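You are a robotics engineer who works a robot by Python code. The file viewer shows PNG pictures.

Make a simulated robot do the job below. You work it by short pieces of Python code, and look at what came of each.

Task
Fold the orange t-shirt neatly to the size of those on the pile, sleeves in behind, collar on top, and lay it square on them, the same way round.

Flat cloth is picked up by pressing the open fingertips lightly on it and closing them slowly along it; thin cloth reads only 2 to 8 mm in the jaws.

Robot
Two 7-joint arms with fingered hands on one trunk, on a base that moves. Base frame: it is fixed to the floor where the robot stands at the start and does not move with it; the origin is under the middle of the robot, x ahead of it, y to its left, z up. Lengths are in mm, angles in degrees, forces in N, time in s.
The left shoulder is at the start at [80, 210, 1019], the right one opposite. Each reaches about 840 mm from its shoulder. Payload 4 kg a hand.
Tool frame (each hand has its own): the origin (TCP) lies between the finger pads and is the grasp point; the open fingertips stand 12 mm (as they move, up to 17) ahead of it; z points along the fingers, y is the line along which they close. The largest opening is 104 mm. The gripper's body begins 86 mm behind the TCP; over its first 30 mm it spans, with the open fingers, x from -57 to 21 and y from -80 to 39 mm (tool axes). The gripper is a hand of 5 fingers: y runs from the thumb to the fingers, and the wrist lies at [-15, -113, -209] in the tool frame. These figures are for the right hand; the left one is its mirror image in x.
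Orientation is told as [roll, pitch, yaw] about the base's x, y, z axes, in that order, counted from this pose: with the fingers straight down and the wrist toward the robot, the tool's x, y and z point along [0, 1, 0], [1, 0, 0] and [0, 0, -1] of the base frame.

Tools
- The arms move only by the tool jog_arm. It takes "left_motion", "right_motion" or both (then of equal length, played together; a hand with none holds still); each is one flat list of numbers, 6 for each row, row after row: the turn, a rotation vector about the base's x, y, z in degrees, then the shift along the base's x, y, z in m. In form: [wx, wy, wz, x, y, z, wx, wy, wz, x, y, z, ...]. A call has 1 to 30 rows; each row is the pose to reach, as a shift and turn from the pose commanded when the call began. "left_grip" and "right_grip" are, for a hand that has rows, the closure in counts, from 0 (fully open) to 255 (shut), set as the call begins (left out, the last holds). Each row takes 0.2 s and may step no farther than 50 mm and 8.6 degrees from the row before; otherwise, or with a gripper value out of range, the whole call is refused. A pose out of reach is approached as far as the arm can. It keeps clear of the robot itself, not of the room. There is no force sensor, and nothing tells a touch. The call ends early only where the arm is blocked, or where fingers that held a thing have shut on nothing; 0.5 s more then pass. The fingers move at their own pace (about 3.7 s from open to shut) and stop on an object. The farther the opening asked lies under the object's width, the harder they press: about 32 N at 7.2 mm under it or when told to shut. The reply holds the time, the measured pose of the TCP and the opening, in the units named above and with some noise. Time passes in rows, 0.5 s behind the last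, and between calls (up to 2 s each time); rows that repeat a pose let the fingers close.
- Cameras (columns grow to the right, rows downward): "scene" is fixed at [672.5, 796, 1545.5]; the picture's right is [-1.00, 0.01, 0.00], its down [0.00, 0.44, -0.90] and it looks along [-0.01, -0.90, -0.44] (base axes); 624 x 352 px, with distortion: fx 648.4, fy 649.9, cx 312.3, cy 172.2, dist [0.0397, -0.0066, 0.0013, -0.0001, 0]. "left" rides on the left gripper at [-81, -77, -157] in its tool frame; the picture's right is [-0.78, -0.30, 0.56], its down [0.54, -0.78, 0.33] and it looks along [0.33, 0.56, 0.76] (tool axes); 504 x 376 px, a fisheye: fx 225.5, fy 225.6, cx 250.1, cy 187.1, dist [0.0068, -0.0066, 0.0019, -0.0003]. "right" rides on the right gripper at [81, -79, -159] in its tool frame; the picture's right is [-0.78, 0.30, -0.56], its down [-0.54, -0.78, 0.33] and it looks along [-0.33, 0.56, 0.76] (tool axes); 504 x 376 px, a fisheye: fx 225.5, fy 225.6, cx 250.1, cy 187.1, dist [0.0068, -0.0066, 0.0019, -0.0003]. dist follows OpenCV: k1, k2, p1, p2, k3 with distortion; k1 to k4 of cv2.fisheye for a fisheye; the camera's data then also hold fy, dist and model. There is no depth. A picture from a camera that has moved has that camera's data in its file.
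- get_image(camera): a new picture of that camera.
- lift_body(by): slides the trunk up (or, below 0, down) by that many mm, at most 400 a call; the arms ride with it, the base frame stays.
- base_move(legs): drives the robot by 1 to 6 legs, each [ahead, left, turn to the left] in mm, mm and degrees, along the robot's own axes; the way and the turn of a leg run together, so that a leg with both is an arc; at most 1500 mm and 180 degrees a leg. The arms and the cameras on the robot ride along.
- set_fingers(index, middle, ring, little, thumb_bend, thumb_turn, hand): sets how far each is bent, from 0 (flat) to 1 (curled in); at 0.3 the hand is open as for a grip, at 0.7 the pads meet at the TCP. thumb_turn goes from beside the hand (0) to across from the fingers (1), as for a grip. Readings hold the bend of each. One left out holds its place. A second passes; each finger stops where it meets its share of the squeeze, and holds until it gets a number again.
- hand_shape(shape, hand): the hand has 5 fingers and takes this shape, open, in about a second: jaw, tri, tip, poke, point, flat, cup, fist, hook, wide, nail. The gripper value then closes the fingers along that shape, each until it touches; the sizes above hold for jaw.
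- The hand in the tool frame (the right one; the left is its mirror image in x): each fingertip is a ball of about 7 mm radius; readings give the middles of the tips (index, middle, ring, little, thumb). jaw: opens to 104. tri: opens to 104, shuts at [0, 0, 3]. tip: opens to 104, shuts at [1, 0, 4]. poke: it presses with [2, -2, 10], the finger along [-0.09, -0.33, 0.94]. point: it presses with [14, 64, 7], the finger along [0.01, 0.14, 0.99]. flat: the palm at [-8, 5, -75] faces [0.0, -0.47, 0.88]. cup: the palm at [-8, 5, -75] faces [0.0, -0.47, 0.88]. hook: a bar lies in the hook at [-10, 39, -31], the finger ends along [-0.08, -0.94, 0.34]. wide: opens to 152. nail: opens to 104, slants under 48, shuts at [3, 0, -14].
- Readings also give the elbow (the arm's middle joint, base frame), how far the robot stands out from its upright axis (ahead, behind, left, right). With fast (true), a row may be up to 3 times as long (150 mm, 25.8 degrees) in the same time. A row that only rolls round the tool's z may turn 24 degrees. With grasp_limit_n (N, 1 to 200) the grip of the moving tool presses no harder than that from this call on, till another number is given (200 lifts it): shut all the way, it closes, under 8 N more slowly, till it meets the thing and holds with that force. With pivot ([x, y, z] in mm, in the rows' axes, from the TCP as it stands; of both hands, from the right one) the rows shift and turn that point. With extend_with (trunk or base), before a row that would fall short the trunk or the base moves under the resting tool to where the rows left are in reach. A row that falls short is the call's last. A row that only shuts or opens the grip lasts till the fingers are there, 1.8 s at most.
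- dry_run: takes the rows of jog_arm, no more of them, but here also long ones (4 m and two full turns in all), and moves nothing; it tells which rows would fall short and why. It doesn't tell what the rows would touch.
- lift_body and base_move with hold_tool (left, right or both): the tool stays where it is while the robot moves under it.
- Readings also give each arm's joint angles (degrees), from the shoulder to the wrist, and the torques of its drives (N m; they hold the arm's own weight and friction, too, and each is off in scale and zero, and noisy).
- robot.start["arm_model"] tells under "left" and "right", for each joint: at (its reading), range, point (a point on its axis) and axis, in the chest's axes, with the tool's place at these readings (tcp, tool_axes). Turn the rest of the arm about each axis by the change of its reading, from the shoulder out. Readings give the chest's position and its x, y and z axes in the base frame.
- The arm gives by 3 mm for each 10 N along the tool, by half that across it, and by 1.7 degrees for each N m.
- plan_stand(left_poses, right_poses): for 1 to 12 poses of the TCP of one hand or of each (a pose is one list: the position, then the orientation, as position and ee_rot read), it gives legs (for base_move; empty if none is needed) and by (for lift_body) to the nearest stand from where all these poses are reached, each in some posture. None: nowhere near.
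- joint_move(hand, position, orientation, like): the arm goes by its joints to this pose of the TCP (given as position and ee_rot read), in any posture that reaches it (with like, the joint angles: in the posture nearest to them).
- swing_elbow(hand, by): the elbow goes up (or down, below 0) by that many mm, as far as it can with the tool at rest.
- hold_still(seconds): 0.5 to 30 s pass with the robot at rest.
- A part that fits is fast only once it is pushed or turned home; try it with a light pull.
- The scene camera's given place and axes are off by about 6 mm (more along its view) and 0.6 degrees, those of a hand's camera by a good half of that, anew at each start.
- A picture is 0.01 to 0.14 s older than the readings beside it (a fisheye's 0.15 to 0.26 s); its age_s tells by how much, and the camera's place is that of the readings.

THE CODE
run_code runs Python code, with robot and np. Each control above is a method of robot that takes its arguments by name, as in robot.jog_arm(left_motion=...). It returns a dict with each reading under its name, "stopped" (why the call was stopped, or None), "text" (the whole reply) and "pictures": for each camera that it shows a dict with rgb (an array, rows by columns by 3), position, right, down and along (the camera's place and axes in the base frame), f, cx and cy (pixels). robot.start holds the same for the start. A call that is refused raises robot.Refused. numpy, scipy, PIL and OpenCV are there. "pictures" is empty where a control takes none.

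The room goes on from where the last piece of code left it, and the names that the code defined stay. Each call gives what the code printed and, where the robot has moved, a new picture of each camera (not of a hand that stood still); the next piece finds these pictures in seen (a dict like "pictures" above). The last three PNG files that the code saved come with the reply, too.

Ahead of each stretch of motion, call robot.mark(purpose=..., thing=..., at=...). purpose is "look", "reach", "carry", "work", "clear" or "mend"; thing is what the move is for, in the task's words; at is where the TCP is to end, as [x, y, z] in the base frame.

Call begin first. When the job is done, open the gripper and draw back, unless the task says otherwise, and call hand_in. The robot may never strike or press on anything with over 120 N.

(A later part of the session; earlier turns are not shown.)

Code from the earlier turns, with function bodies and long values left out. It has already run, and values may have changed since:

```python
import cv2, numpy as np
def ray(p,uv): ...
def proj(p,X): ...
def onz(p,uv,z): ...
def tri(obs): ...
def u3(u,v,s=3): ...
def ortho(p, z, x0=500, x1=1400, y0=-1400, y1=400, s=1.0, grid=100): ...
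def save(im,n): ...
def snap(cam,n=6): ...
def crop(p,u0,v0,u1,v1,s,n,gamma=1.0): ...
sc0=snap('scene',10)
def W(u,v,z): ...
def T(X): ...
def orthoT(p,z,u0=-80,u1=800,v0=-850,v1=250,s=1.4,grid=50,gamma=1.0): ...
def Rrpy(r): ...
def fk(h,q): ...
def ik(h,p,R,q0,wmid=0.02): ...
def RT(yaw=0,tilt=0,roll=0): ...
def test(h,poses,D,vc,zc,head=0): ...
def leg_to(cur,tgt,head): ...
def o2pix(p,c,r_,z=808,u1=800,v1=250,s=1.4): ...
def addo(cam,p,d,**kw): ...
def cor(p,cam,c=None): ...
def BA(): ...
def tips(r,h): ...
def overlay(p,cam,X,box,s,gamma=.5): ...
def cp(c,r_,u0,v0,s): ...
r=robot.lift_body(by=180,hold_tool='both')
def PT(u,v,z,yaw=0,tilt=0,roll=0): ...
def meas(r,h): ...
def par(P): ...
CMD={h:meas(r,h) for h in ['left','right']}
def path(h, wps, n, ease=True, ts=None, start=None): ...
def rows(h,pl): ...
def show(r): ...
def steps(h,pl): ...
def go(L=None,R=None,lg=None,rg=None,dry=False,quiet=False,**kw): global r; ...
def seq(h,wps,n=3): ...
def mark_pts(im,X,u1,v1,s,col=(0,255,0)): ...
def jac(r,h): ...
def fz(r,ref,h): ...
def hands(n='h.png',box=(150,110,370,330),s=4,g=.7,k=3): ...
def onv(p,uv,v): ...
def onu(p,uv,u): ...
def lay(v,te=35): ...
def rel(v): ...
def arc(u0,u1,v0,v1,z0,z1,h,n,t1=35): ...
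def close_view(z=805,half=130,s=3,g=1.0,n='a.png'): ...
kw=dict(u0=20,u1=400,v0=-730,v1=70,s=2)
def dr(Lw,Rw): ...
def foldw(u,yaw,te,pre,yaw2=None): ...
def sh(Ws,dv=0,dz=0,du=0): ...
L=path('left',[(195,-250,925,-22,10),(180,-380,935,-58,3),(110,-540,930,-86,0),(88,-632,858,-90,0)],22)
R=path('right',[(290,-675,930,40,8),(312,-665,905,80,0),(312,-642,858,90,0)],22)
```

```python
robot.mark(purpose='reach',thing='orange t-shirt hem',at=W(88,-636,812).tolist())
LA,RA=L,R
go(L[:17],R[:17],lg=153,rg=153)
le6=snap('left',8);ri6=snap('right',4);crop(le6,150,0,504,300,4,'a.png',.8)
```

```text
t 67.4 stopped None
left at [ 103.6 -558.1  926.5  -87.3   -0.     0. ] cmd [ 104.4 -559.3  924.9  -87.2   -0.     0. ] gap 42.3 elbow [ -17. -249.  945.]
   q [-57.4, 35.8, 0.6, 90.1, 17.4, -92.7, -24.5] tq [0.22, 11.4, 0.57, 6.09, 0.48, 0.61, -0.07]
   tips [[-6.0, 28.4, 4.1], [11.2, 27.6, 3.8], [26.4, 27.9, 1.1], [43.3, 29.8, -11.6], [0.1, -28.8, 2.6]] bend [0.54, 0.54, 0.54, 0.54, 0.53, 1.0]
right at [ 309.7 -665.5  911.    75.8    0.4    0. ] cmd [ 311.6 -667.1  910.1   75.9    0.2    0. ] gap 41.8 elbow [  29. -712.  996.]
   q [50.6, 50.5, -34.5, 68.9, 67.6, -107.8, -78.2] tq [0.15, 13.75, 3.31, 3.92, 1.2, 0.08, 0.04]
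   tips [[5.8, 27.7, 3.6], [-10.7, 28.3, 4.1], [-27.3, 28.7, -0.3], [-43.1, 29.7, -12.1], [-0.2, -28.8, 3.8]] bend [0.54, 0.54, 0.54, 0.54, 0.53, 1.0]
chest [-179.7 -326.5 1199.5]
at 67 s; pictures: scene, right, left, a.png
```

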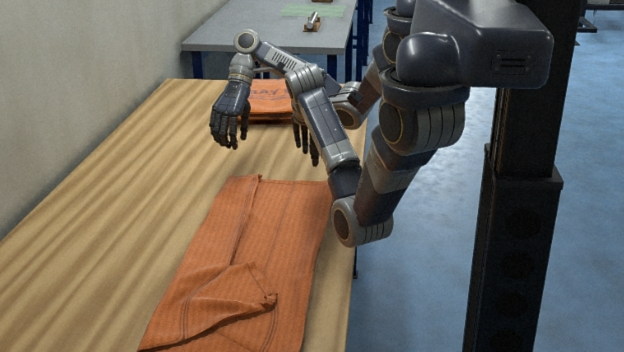

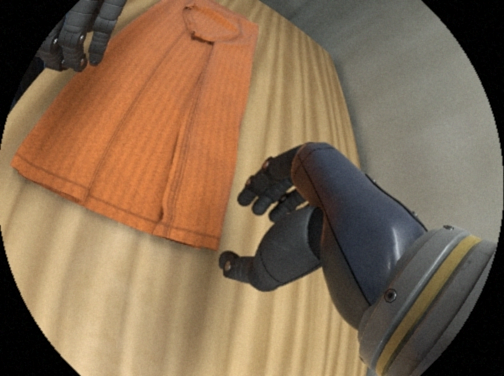

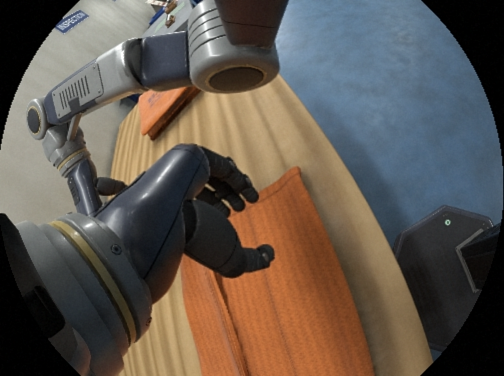

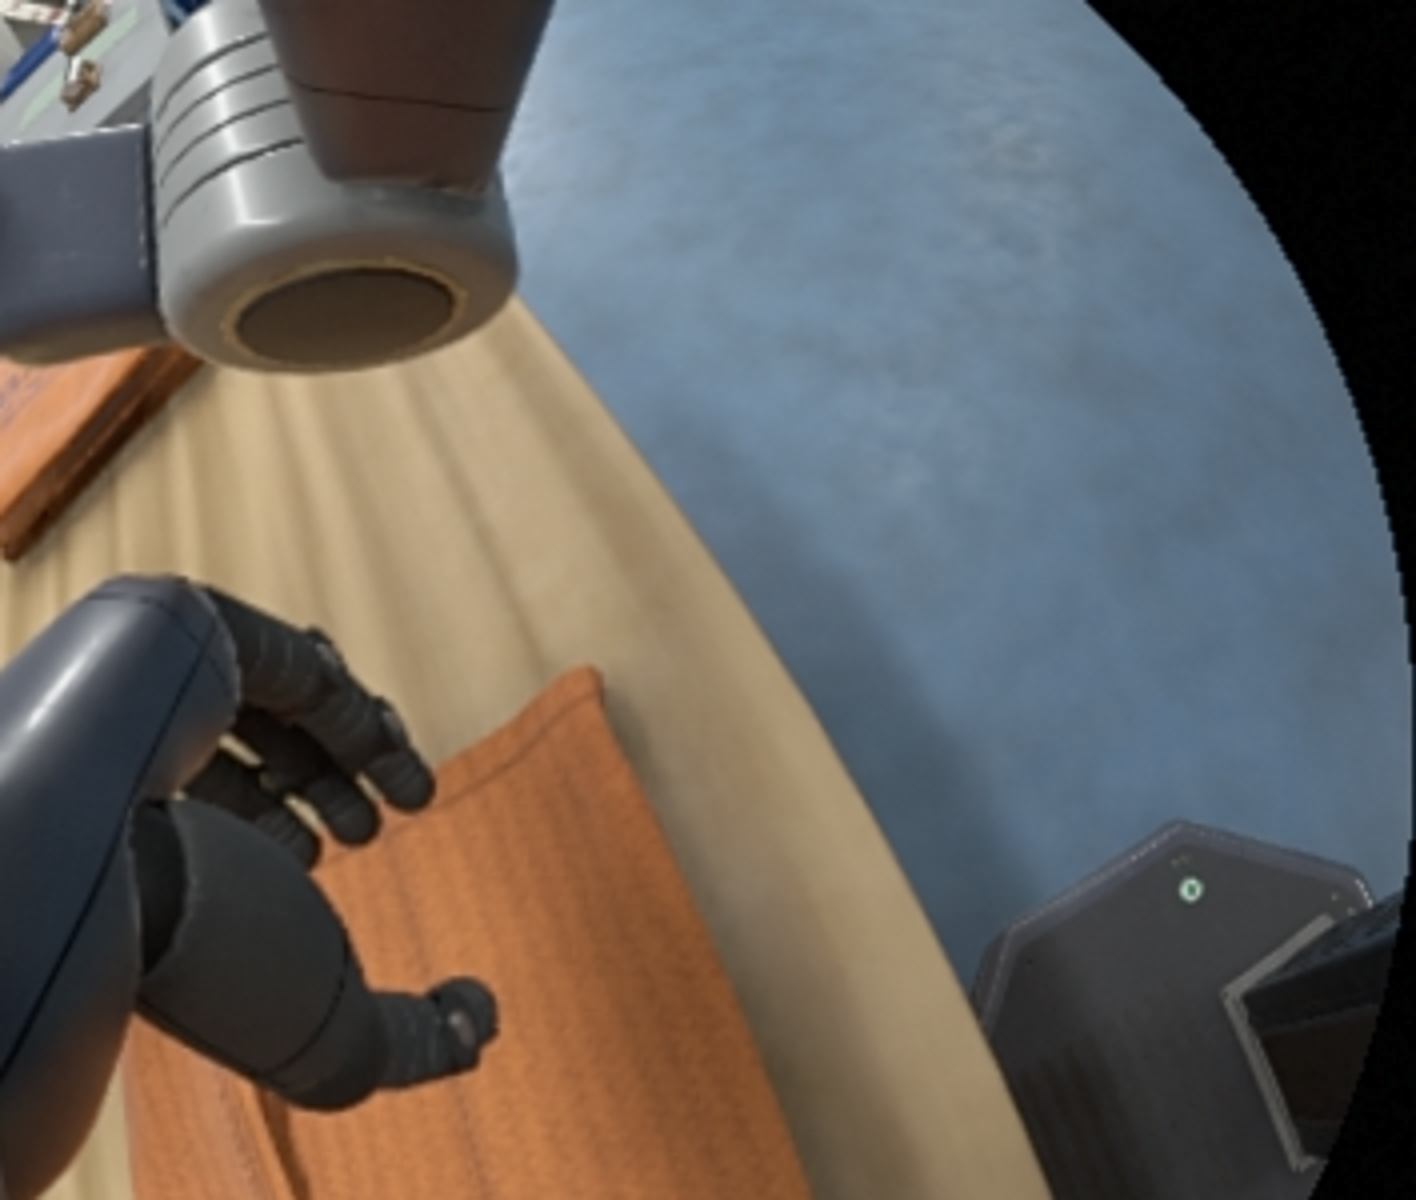

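```python
crop(le6,120,70,220,150,10,'a.png',.8)
save(np.vstack([orthoT(cor(p,c),808,**kw) for p,c in ((ri6,'right'),(le6,'left'))]),'b.png')
crop(ri6,0,0,300,280,5,'c.png',.9)
```

```text
at 67 s; pictures: a.png, b.png, c.png
```

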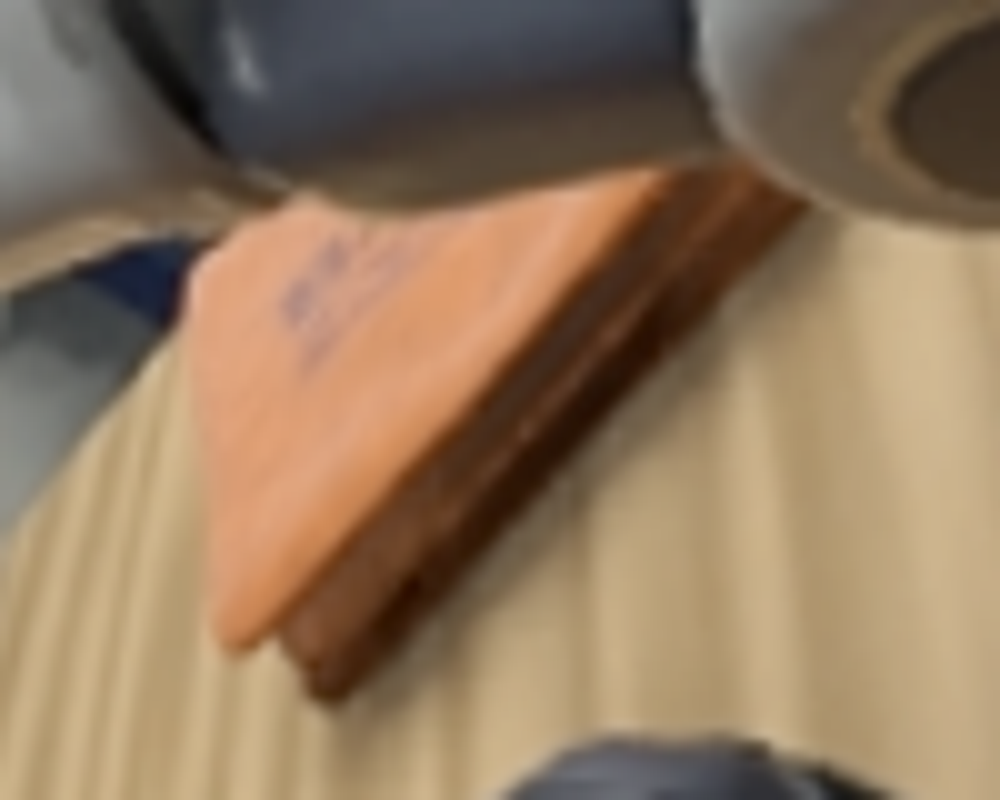

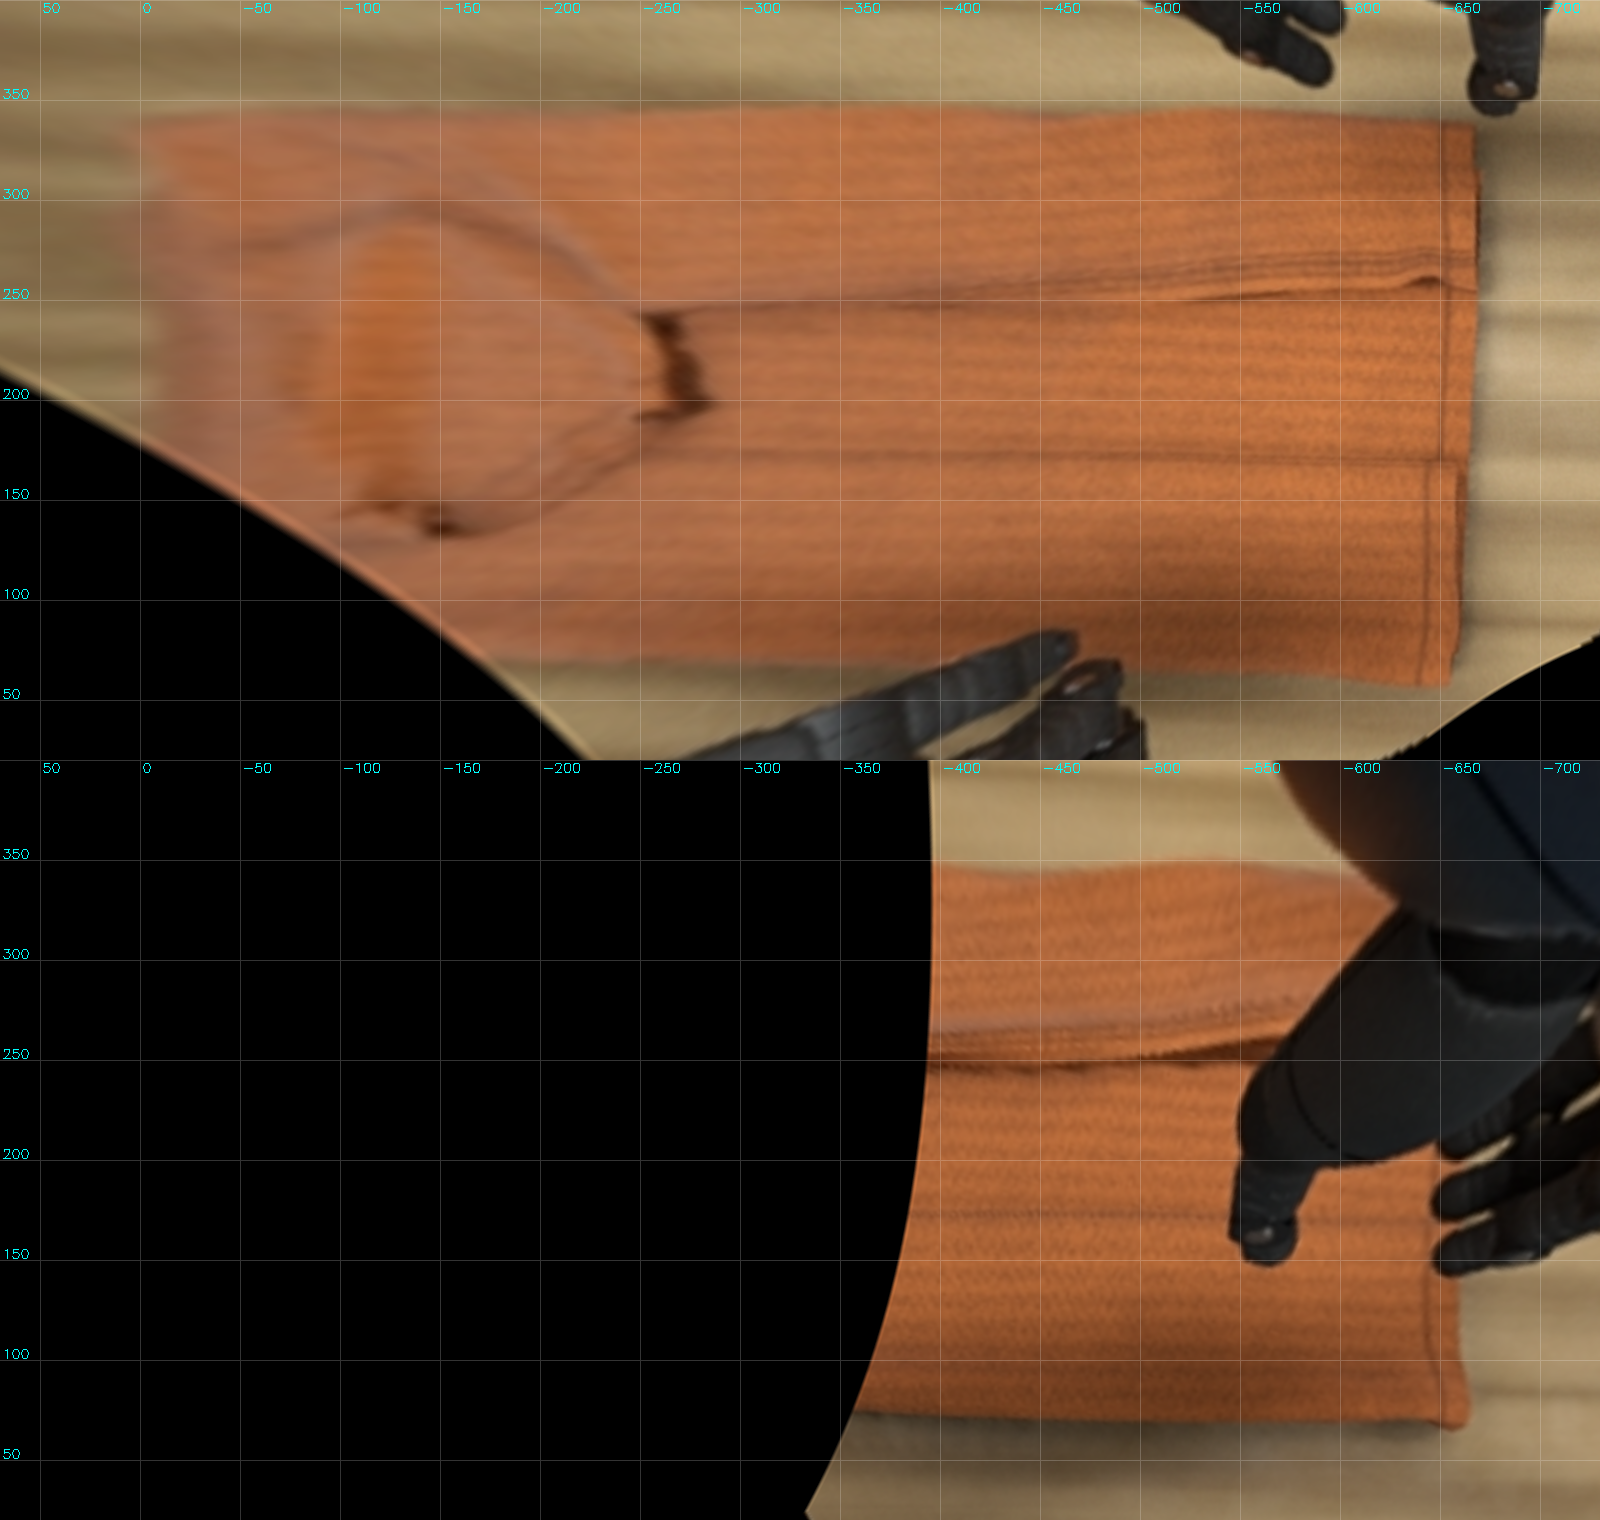

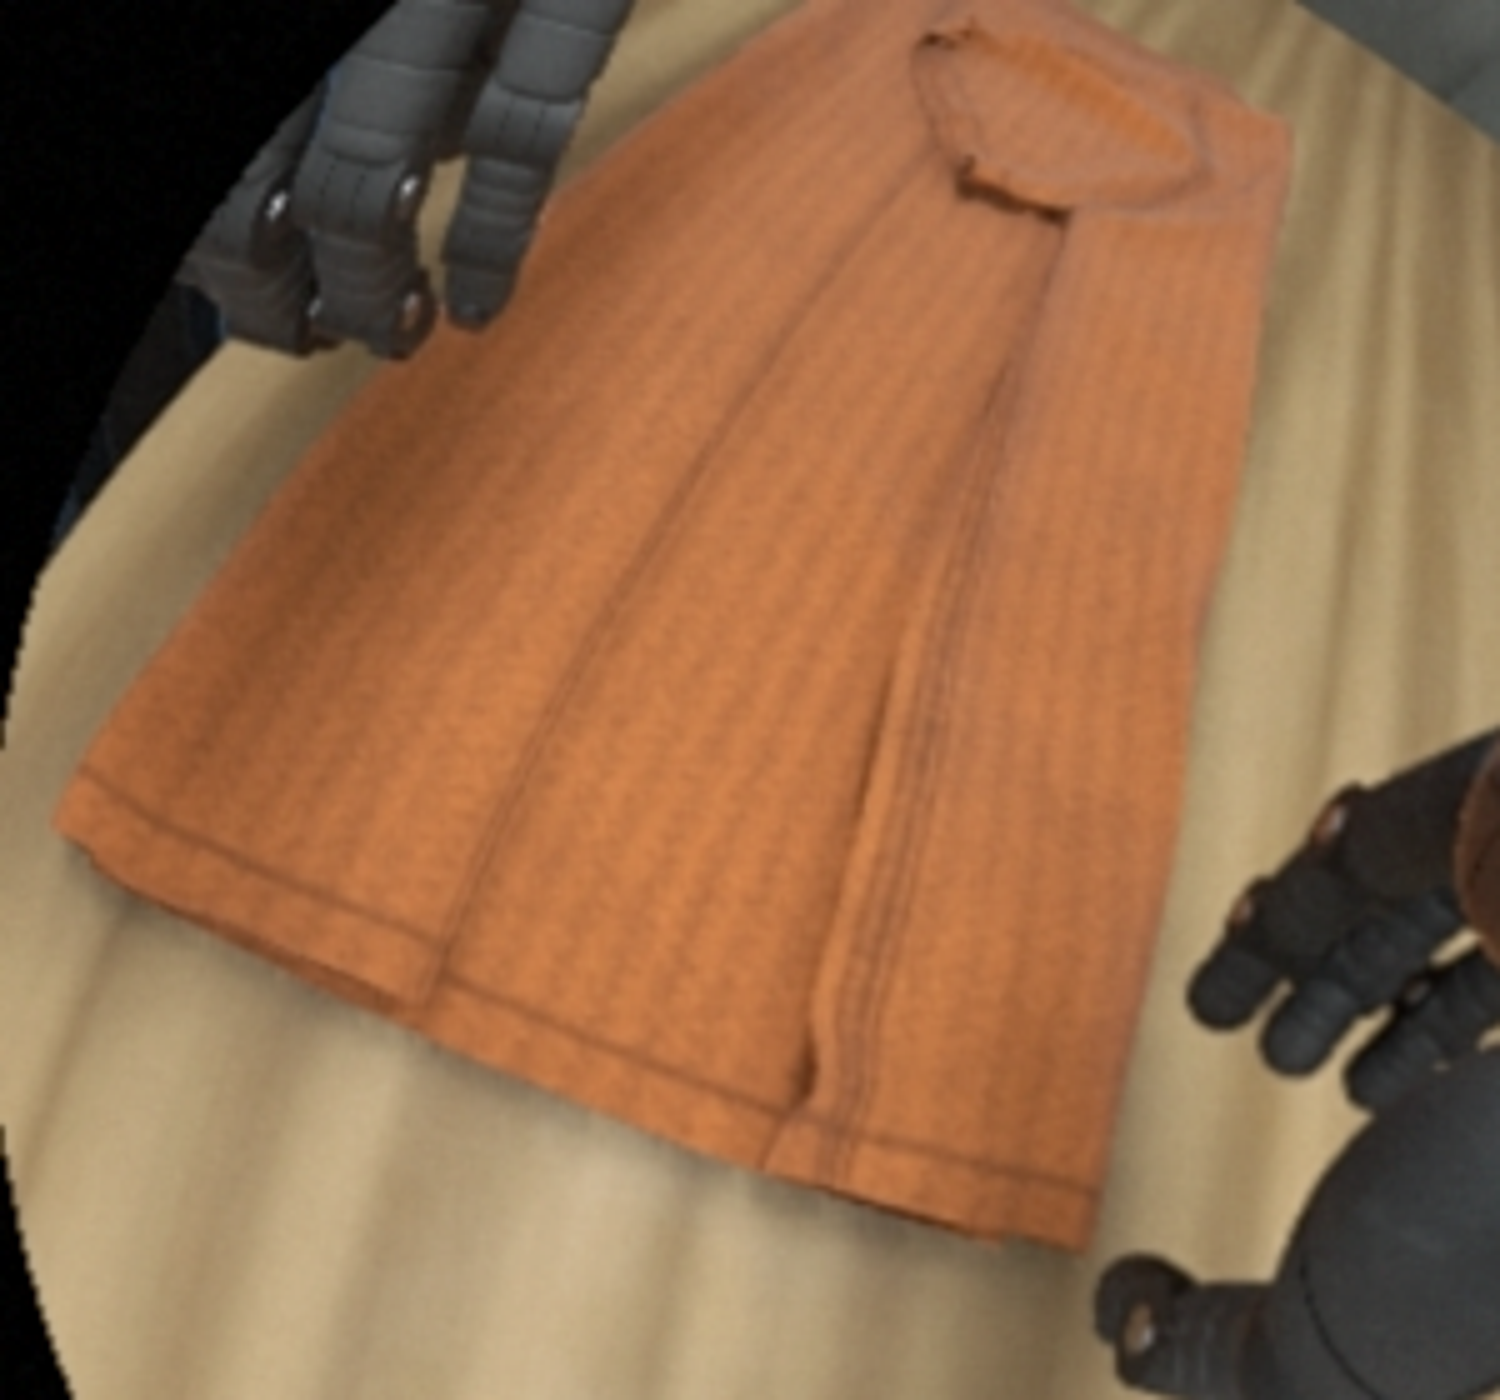

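```python
sC0=cor(sc0,'scene');l6=cor(le6,'left')
for nm,a,b in [('fold corner top',(205,655),(232,652)),('collar corner',(218,195),(192,272)),('B',(435,380),(283,312)),('M',(455,462),(302,362)),('bottom',(203,825),(328,700))]:
    X,e=tri([(sC0,cp(*a,215,65,14)),(l6,cp(*b,120,70,10))]);print(nm,T(X),X,e)
```

```text
fold corner top [  417.  -1020.2   847.6] [  920.  -1061.4   847.6] [0.3, 0.3]
collar corner [  484.5 -1329.4   850. ] [  951.5 -1376.3   850. ] [0.4, 0.4]
B [  400.6 -1187.5   853.4] [  884.4 -1225.7   853.4] [0.5, 0.5]
M [  385.8 -1138.    851.8] [  875.4 -1174.8   851.8] [0.0, 0.0]
bottom [  422.6 -1030.7   805. ] [  924.3 -1072.5   805. ] [0.8, 0.8]
at 67 s; pictures: none, as the robot has not moved
```

```python
go(path('left',[(93,-612,885,-89.5,0),(89,-635,845,-90,0),(89,-636.5,830,-90,0)],8),path('right',[(313,-652,880,86,0),(315,-645,845,90,0),(315,-645,830,90,0)],8))
pp=close_view(808,half=100,s=4)
```

```text
t 69.4 stopped None
left at [  87.5 -635.2  830.8  -90.1   -0.    -0.1] cmd [  89.  -636.5  830.   -90.    -0.     0. ] gap 42.3 elbow [ -23. -261.  949.]
   q [-62.1, 37.5, -2.2, 66.4, 17.6, -70.4, -26.7] tq [-0.16, 12.51, 0.59, 7.7, 0.54, 0.69, -0.1]
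   tips [[-6.0, 28.4, 4.1], [11.2, 27.6, 3.8], [26.4, 27.9, 1.1], [43.3, 29.8, -11.6], [0.1, -28.8, 2.6]] bend [0.54, 0.54, 0.54, 0.54, 0.53, 1.0]
right at [ 313.8 -643.7  831.    90.1   -0.1    0.1] cmd [ 315. -645.  830.   90.   -0.    0.] gap 41.8 elbow [  37. -696.  988.]
   q [45.7, 48.1, -39.2, 57.2, 65.2, -103.7, -96.5] tq [-0.45, 14.23, 3.0, 4.01, 1.24, -0.08, 0.0]
   tips [[5.8, 27.7, 3.6], [-10.7, 28.3, 4.1], [-27.3, 28.7, -0.3], [-43.1, 29.7, -12.1], [-0.2, -28.8, 3.8]] bend [0.54, 0.54, 0.54, 0.54, 0.53, 1.0]
chest [-179.6 -326.7 1199.5]
at 69 s; pictures: scene, right, left, a.png
```

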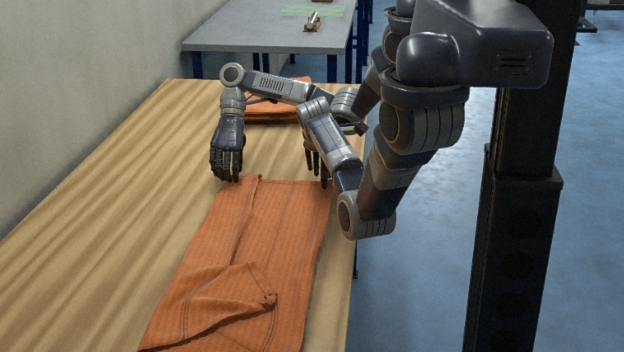

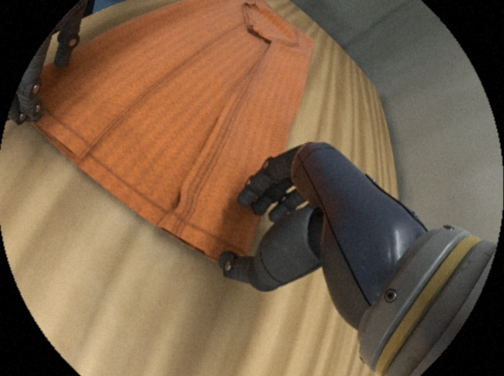

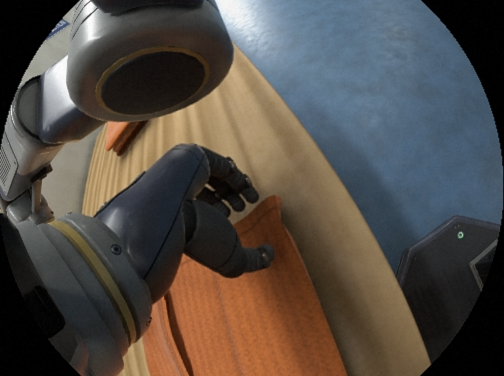

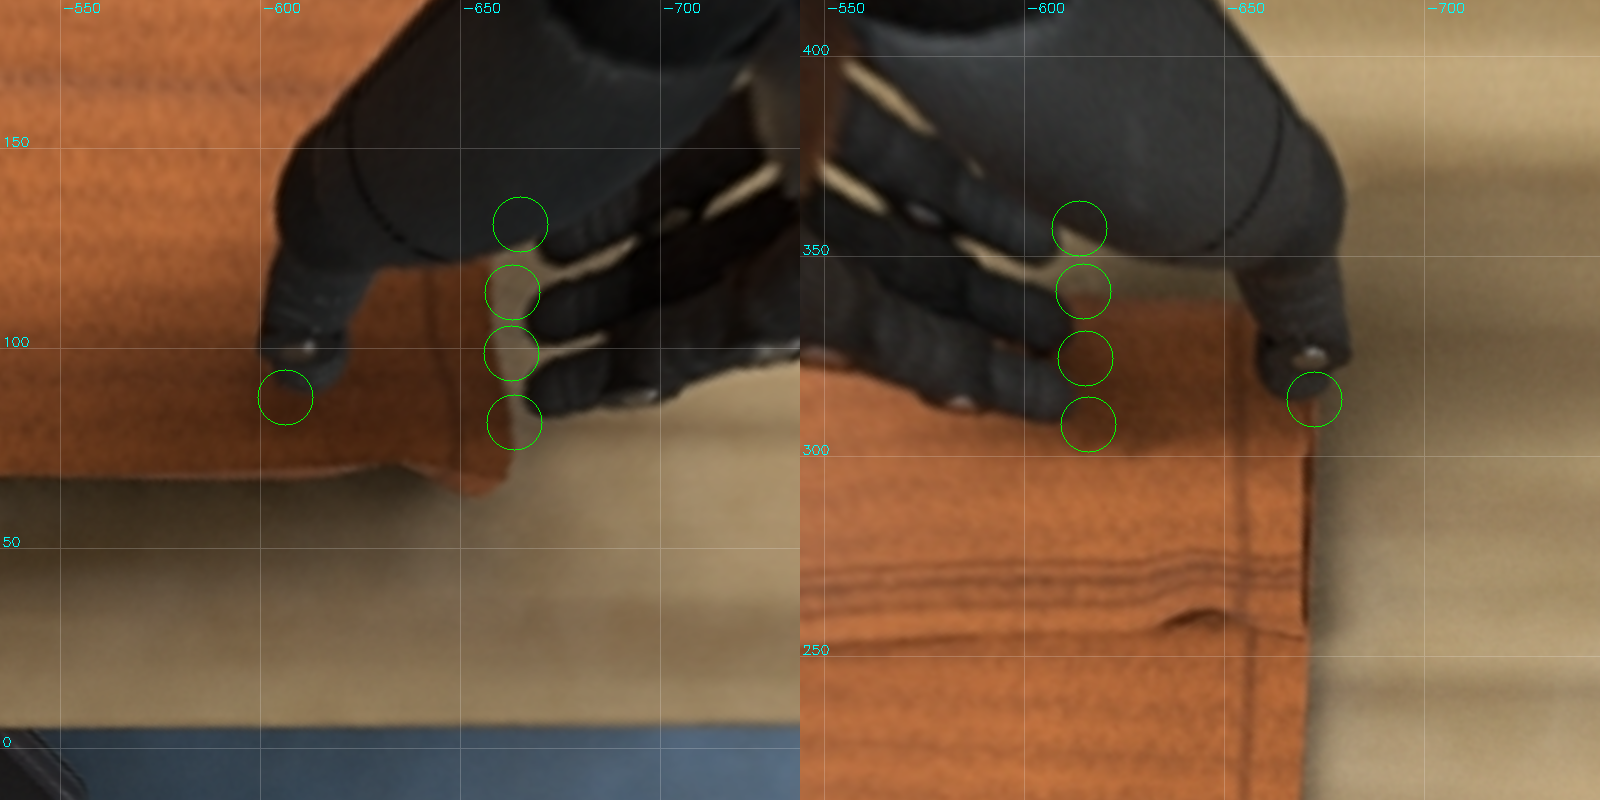

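```python
ref=r
go(path('left',[(88,-631,809,-90,0)],5),path('right',[(315,-639,809,90,0)],5),quiet=True)
print([fz(r,ref,h) for h in ('left','right')],r['left_position'][2],r['right_position'][2])
k=np.minimum(np.arange(1,11)/7,1)
go([(88,-631+17*a,808.5,-90,0) for a in k],[(315,-639+17*a,808.5,90,0) for a in k],lg=255,rg=255)
print([fz(r,ref,h) for h in ('left','right')])
hands()
```

```text
[7.802314499581233, 8.262810260481029] 815.3 814.2
t 73.4 stopped None
left at [  88.  -613.8  816.   -89.9    0.6    0.2] cmd [  88.  -614.   808.5  -90.    -0.     0. ] gap 0.0 elbow [ -29. -242.  937.]
   q [-60.6, 32.9, -2.1, 70.2, 18.3, -69.4, -28.4] tq [-0.4, 6.43, -0.02, 3.55, -0.15, -0.05, -0.11]
   tips [[-6.4, 6.4, 5.0], [10.6, 8.1, 2.7], [27.9, 1.4, 1.0], [42.1, 3.2, -12.5], [1.1, -10.9, 2.3]] bend [0.69, 0.7, 0.71, 0.72, 0.68, 1.0]
right at [ 314.2 -619.2  814.9   90.1    0.1   -0.1] cmd [ 315.  -622.   808.5   90.    -0.     0. ] gap 0.0 elbow [  35. -685.  978.]
   q [43.8, 45.5, -39.6, 58.0, 64.2, -100.9, -95.8] tq [0.0, 9.89, 1.19, 1.85, -0.59, 0.05, -0.17]
   tips [[6.5, 6.2, 3.7], [-11.6, 4.0, 3.3], [-28.0, -1.2, -0.2], [-41.7, 1.8, -11.9], [1.0, -11.9, 3.3]] bend [0.7, 0.71, 0.72, 0.72, 0.67, 1.0]
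chest [-181.5 -324.9 1199.6]
[11.183949066328188, 11.601773326018677]
at 74 s; pictures: scene, right, left, h.png
```

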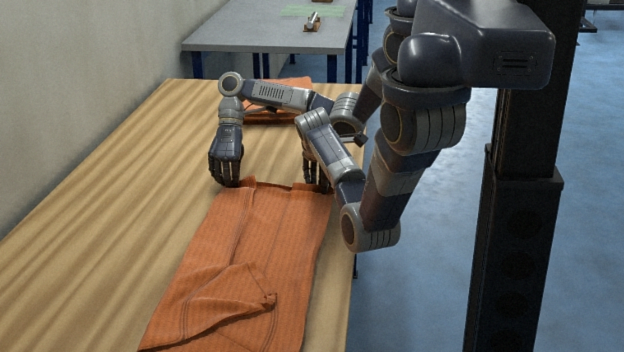

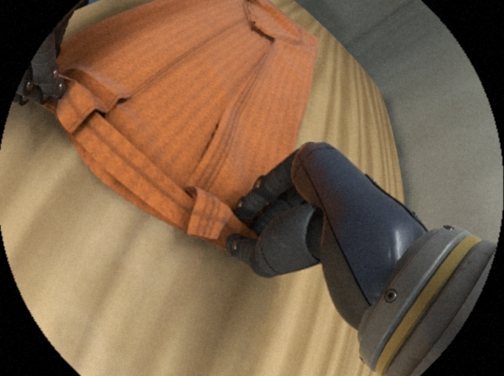

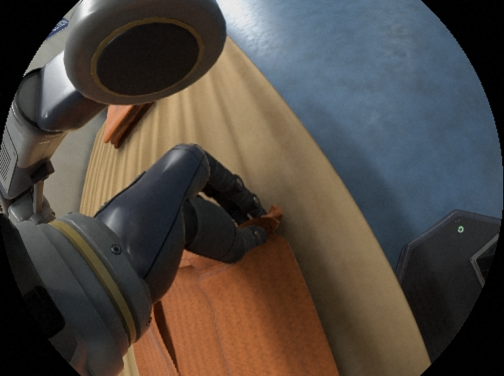

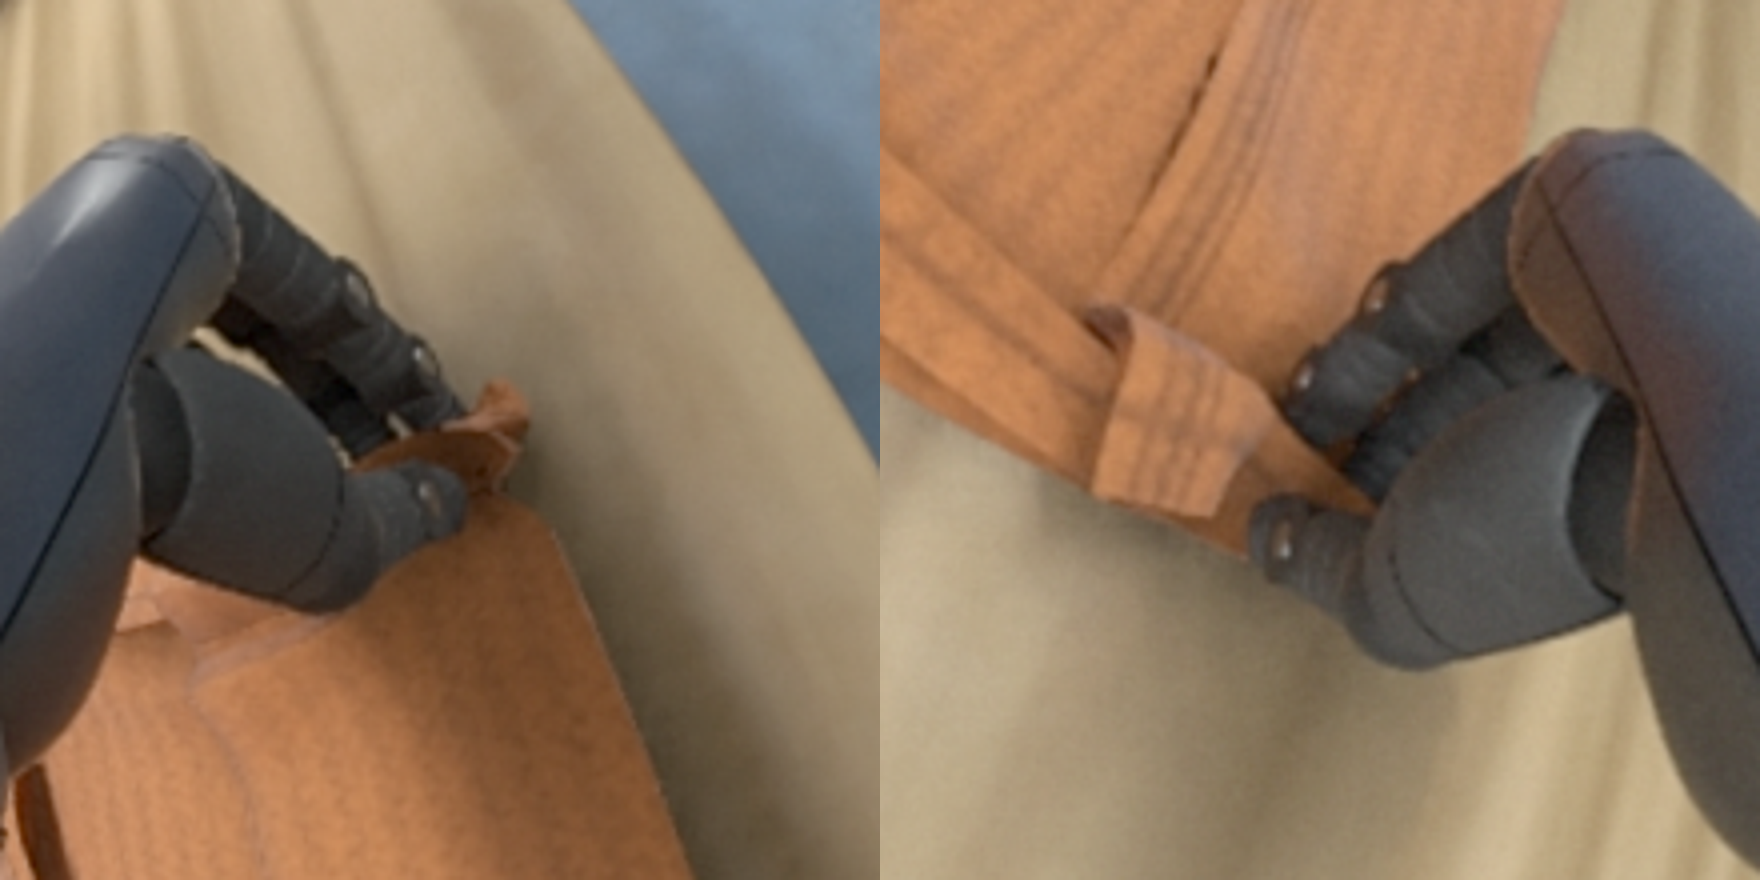

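```python
robot.mark(purpose='work',thing='orange t-shirt hem',at=W(95,-41,840).tolist())
L=path('left',[(87,-610,832,-90,0),(87,-545,905,-90,2),(89,-375,1072,-90,8)],16);R=path('right',[(316,-618,832,90,0),(317,-551,905,90,0),(320,-378,1072,90,0)],16)
go(L,R,dry=True)
```

```text
[(np.float64(29.784727196599597), np.float64(0.7478943145262745)), (np.float64(30.16537584156172), np.float64(0.0))]
every row is in reach
left fingertips at the last pose, as now bent (base frame): [[660.0, -387.0, 1069.0], [677.0, -390.0, 1071.0], [695.0, -387.0, 1073.0], [709.0, -387.0, 1085.0], [669.0, -371.0, 1069.0]]
right fingertips at the last pose, as now bent (base frame): [[891.0, -404.0, 1070.0], [906.0, -408.0, 1070.0], [924.0, -415.0, 1074.0], [938.0, -413.0, 1086.0], [894.0, -422.0, 1071.0]]
at 74 s; pictures: scene
```

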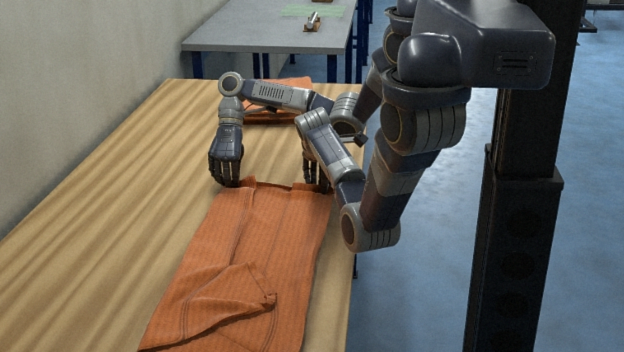

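```python
go(L,R)
s_=snap('scene',4);crop(s_,125,20,385,352,4,'a.png',.8)
```

```text
t 77.9 stopped None
left at [  87.4 -374.  1073.1  -89.8    7.8   -0.3] cmd [  89. -375. 1072.  -90.    8.    0.] gap 0.0 elbow [ 103. -136.  981.]
   q [-8.2, 46.8, -24.2, 124.8, 64.6, -114.8, -2.8] tq [-0.57, 8.27, 2.12, 2.3, 0.18, 0.82, 0.02]
   tips [[-6.8, 6.3, 5.6], [8.7, 7.8, 3.9], [27.0, 0.4, 0.1], [42.2, 1.0, -12.3], [0.7, -10.6, 3.3]] bend [0.67, 0.7, 0.71, 0.72, 0.69, 1.0]
right at [ 318.5 -376.1 1073.5   90.1   -0.1    0.1] cmd [ 320. -378. 1072.   90.   -0.    0.] gap 0.0 elbow [ 157. -634. 1086.]
   q [18.3, 70.7, -40.4, 77.4, 81.7, -103.2, -40.3] tq [0.0, 14.71, 4.57, 1.96, 0.76, 0.46, -0.03]
   tips [[7.3, 5.5, 4.9], [-12.1, 3.5, 6.0], [-28.0, -1.2, -0.2], [-41.7, 1.8, -11.9], [1.1, -9.8, 3.5]] bend [0.66, 0.7, 0.72, 0.72, 0.69, 1.0]
chest [-178.9 -325.  1199.6]
at 78 s; pictures: scene, right, left, a.png
```

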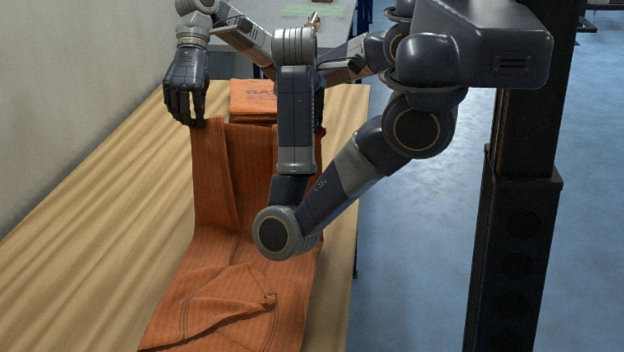

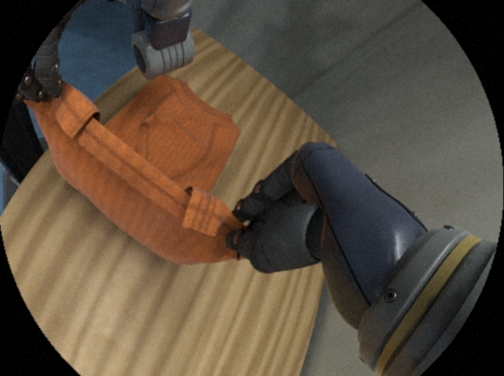

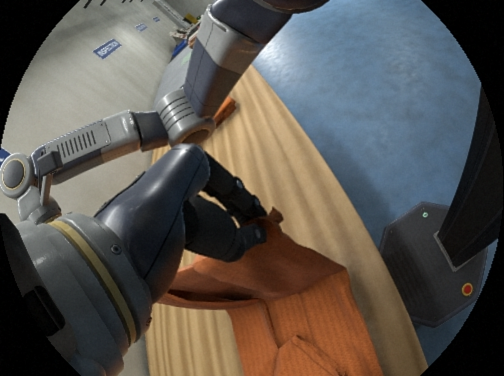

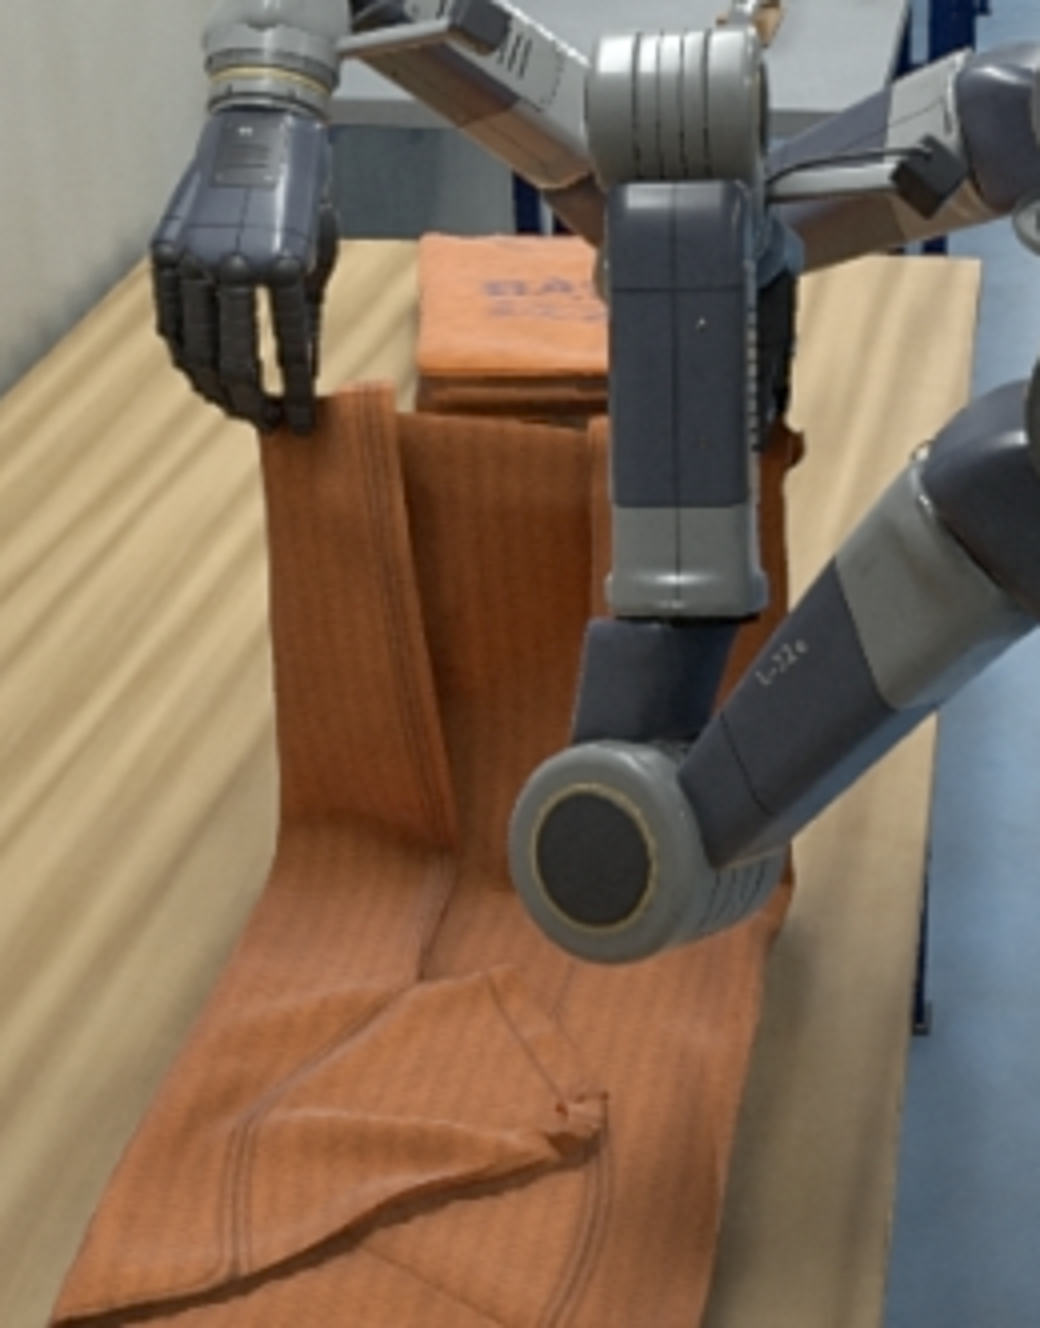

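```python
def down(u0,u1,yaw,t0,t1,vend=-41): return [(u0,-300,1072,yaw,t0),((u0*2+u1)/3,-205,1005,yaw,t0+(t1-t0)*.3),(u1,-90,905,yaw,t0+(t1-t0)*.8),(u1,vend,845,yaw,t1),(u1,vend+45,850,yaw,t1),(u1,vend+45,900,yaw,t1*.5),(u1,-340,900,yaw,0),(u1,-340,810,yaw,0)]
for dv,tr in [(0,0),(0,-15),(80,-15),(80,-25)]:
    print(dv,tr);dr(sh(down(90,95,-90,8,30),dv),sh(down(321,324,90,0,tr),dv))
```

```text
0 0
right hand would fall short: row 5, 6 (row 5: joint 4 at its end (1 is at the shoulder); short by 43.0 mm and 0.0 degrees; another posture of the arm reaches the last pose; with extend_with the robot looks for a place from which the rows are in reach)
0 -15
right hand would fall short: row 4, 5, 6 (row 4: joint 4 at its end (1 is at the shoulder); short by 49.0 mm and 2.0 degrees; another posture of the arm reaches the last pose; with extend_with the robot looks for a place from which the rows are in reach)
80 -15
right hand would fall short: row 5 (row 5: joint 4 at its end (1 is at the shoulder); short by 12.0 mm and 0.0 degrees; another posture of the arm reaches the last pose; with extend_with the robot looks for a place from which the rows are in reach)
80 -25
right hand would fall short: row 4, 5, 6 (row 4: joint 4 at its end (1 is at the shoulder); short by 7.0 mm and 1.0 degrees; another posture of the arm reaches the last pose; with extend_with the robot looks for a place from which the rows are in reach)
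at 78 s; pictures: scene
```

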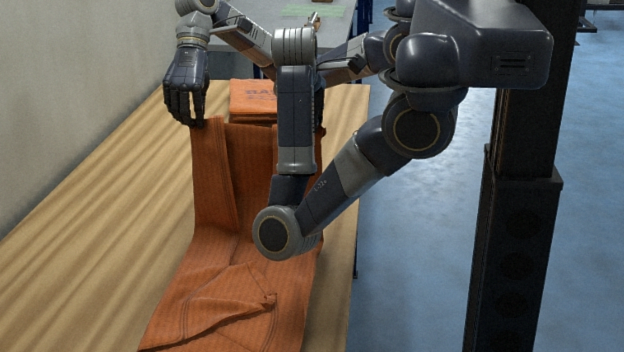

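```python
def sync(r):
    for h in ('left','right'): CMD[h]=meas(r,h)
r=robot.base_move(legs=[[0,115,0]]);print(r['stopped'],r['robot x, y, heading']);sync(r);show(r)
s_=snap('scene',4);crop(s_,125,20,385,352,4,'a.png',.8)
```

```text
None [420.5, -184.9, -6.7]
t 79.8 stopped None
left at [  88.  -257.1 1073.4  -89.8    7.9   -0.3] cmd [  88.  -257.1 1073.4  -89.8    7.9   -0.3] gap 0.0 elbow [104. -20. 981.]
   q [-8.1, 46.9, -24.1, 124.7, 64.7, -114.9, -2.9] tq [-0.26, 8.35, 2.55, 2.53, 0.25, 0.85, -0.06]
   tips [[-6.8, 6.3, 5.6], [8.7, 7.8, 3.9], [27.0, 0.4, 0.1], [42.2, 1.0, -12.3], [0.7, -10.6, 3.3]] bend [0.67, 0.69, 0.71, 0.72, 0.69, 1.0]
right at [ 318.6 -259.1 1073.5   90.1   -0.2    0.1] cmd [ 318.6 -259.1 1073.5   90.1   -0.2    0.1] gap 0.0 elbow [ 158. -519. 1086.]
   q [18.2, 70.7, -40.4, 77.4, 81.7, -103.2, -40.3] tq [0.23, 15.42, 4.5, 2.04, 0.65, 0.48, 0.0]
   tips [[7.3, 5.5, 4.9], [-12.1, 3.5, 6.0], [-28.0, -1.2, -0.2], [-41.7, 1.8, -11.9], [1.1, -9.8, 3.5]] bend [0.66, 0.7, 0.72, 0.72, 0.69, 1.0]
chest [-178.8 -208.2 1199.7]
at 81 s; pictures: scene, right, left, a.png
```

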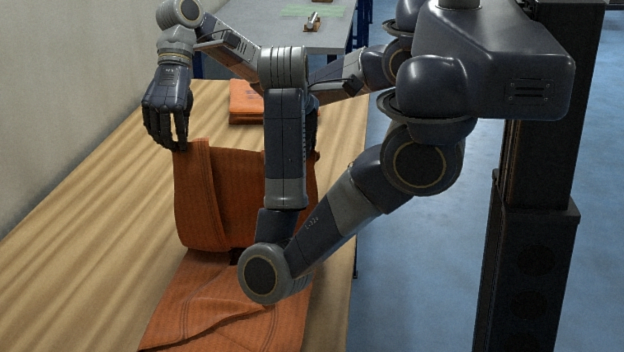

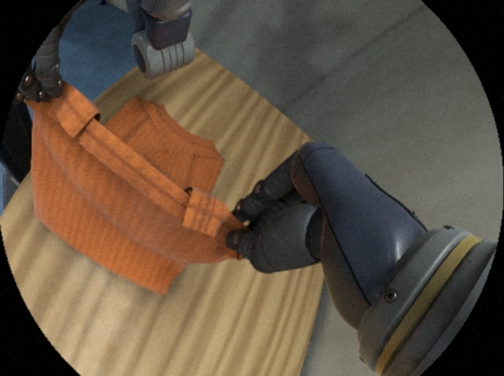

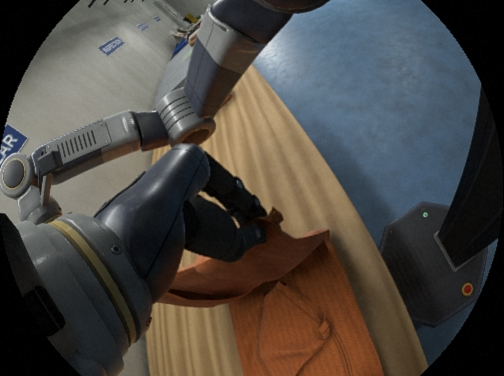

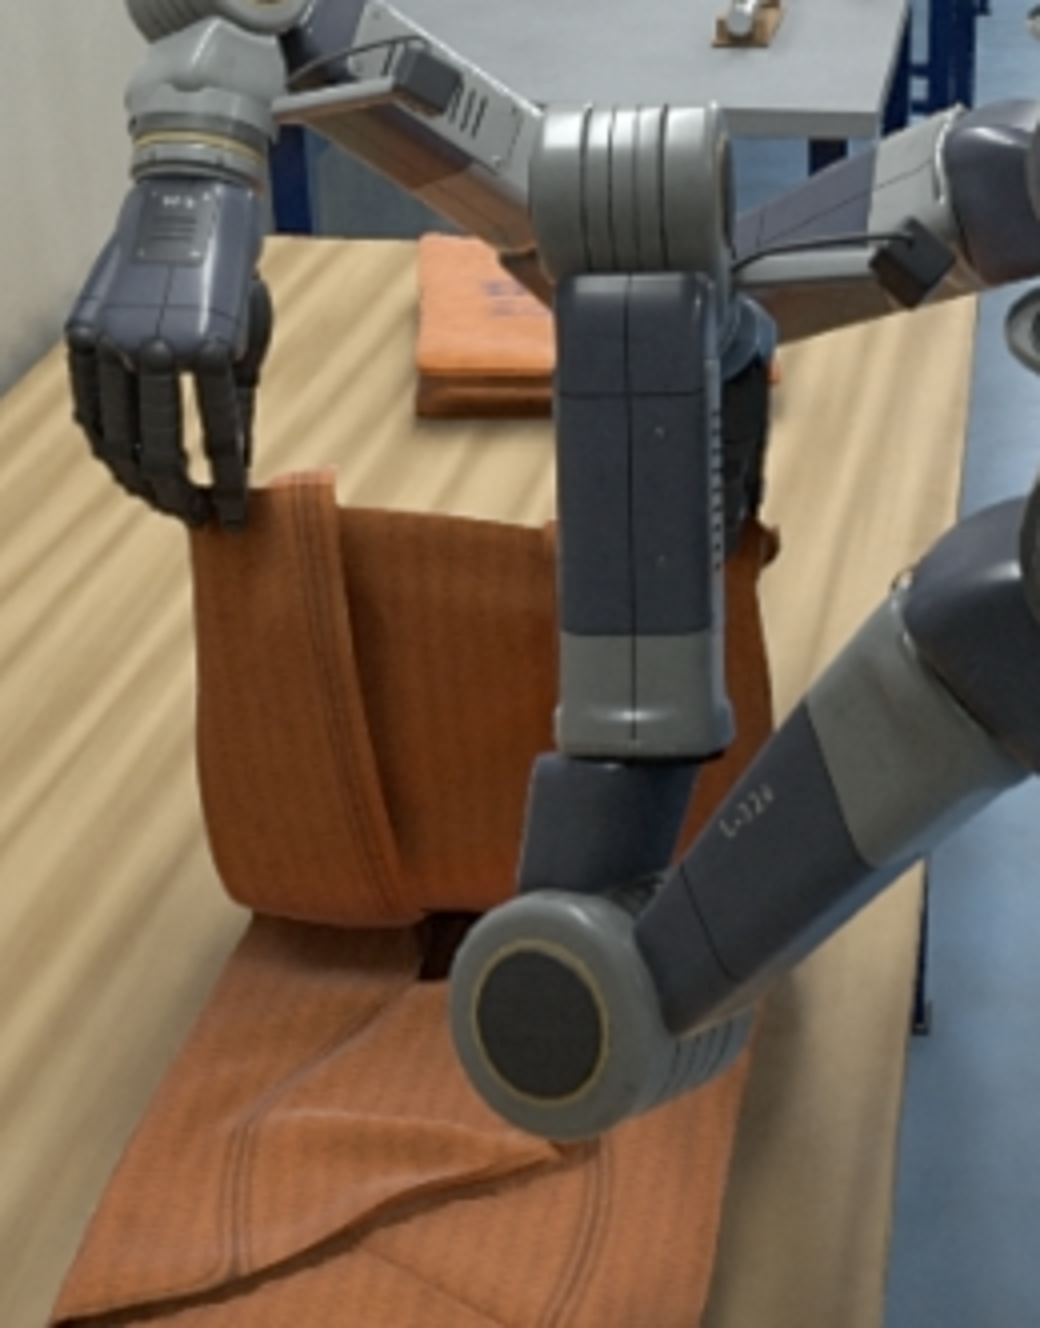

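```python
L=path('left',[(91,-180,1000,-90,15),(94,-90,905,-90,26),(95,-46,840,-90,32)],14);R=path('right',[(321,-182,1000,90,-6),(323,-92,905,90,-16),(323,-48,840,90,-22)],14)
go(L+[(95,-5,850,-90,30),(95,-5,890,-90,20)],R+[(323,-10,850,90,-15),(323,-10,890,90,-8)],dry=True)
```

```text
[(np.float64(42.201895692018404), np.float64(10.0)), (np.float64(40.0), np.float64(7.000000000000002))]
every row is in reach
left fingertips at the last pose, as now bent (base frame): [[709.0, -24.0, 887.0], [724.0, -27.0, 889.0], [743.0, -21.0, 890.0], [759.0, -19.0, 902.0], [718.0, -9.0, 884.0]]
right fingertips at the last pose, as now bent (base frame): [[936.0, -43.0, 884.0], [955.0, -48.0, 883.0], [970.0, -53.0, 890.0], [984.0, -50.0, 901.0], [940.0, -59.0, 888.0]]
at 81 s; pictures: scene
```

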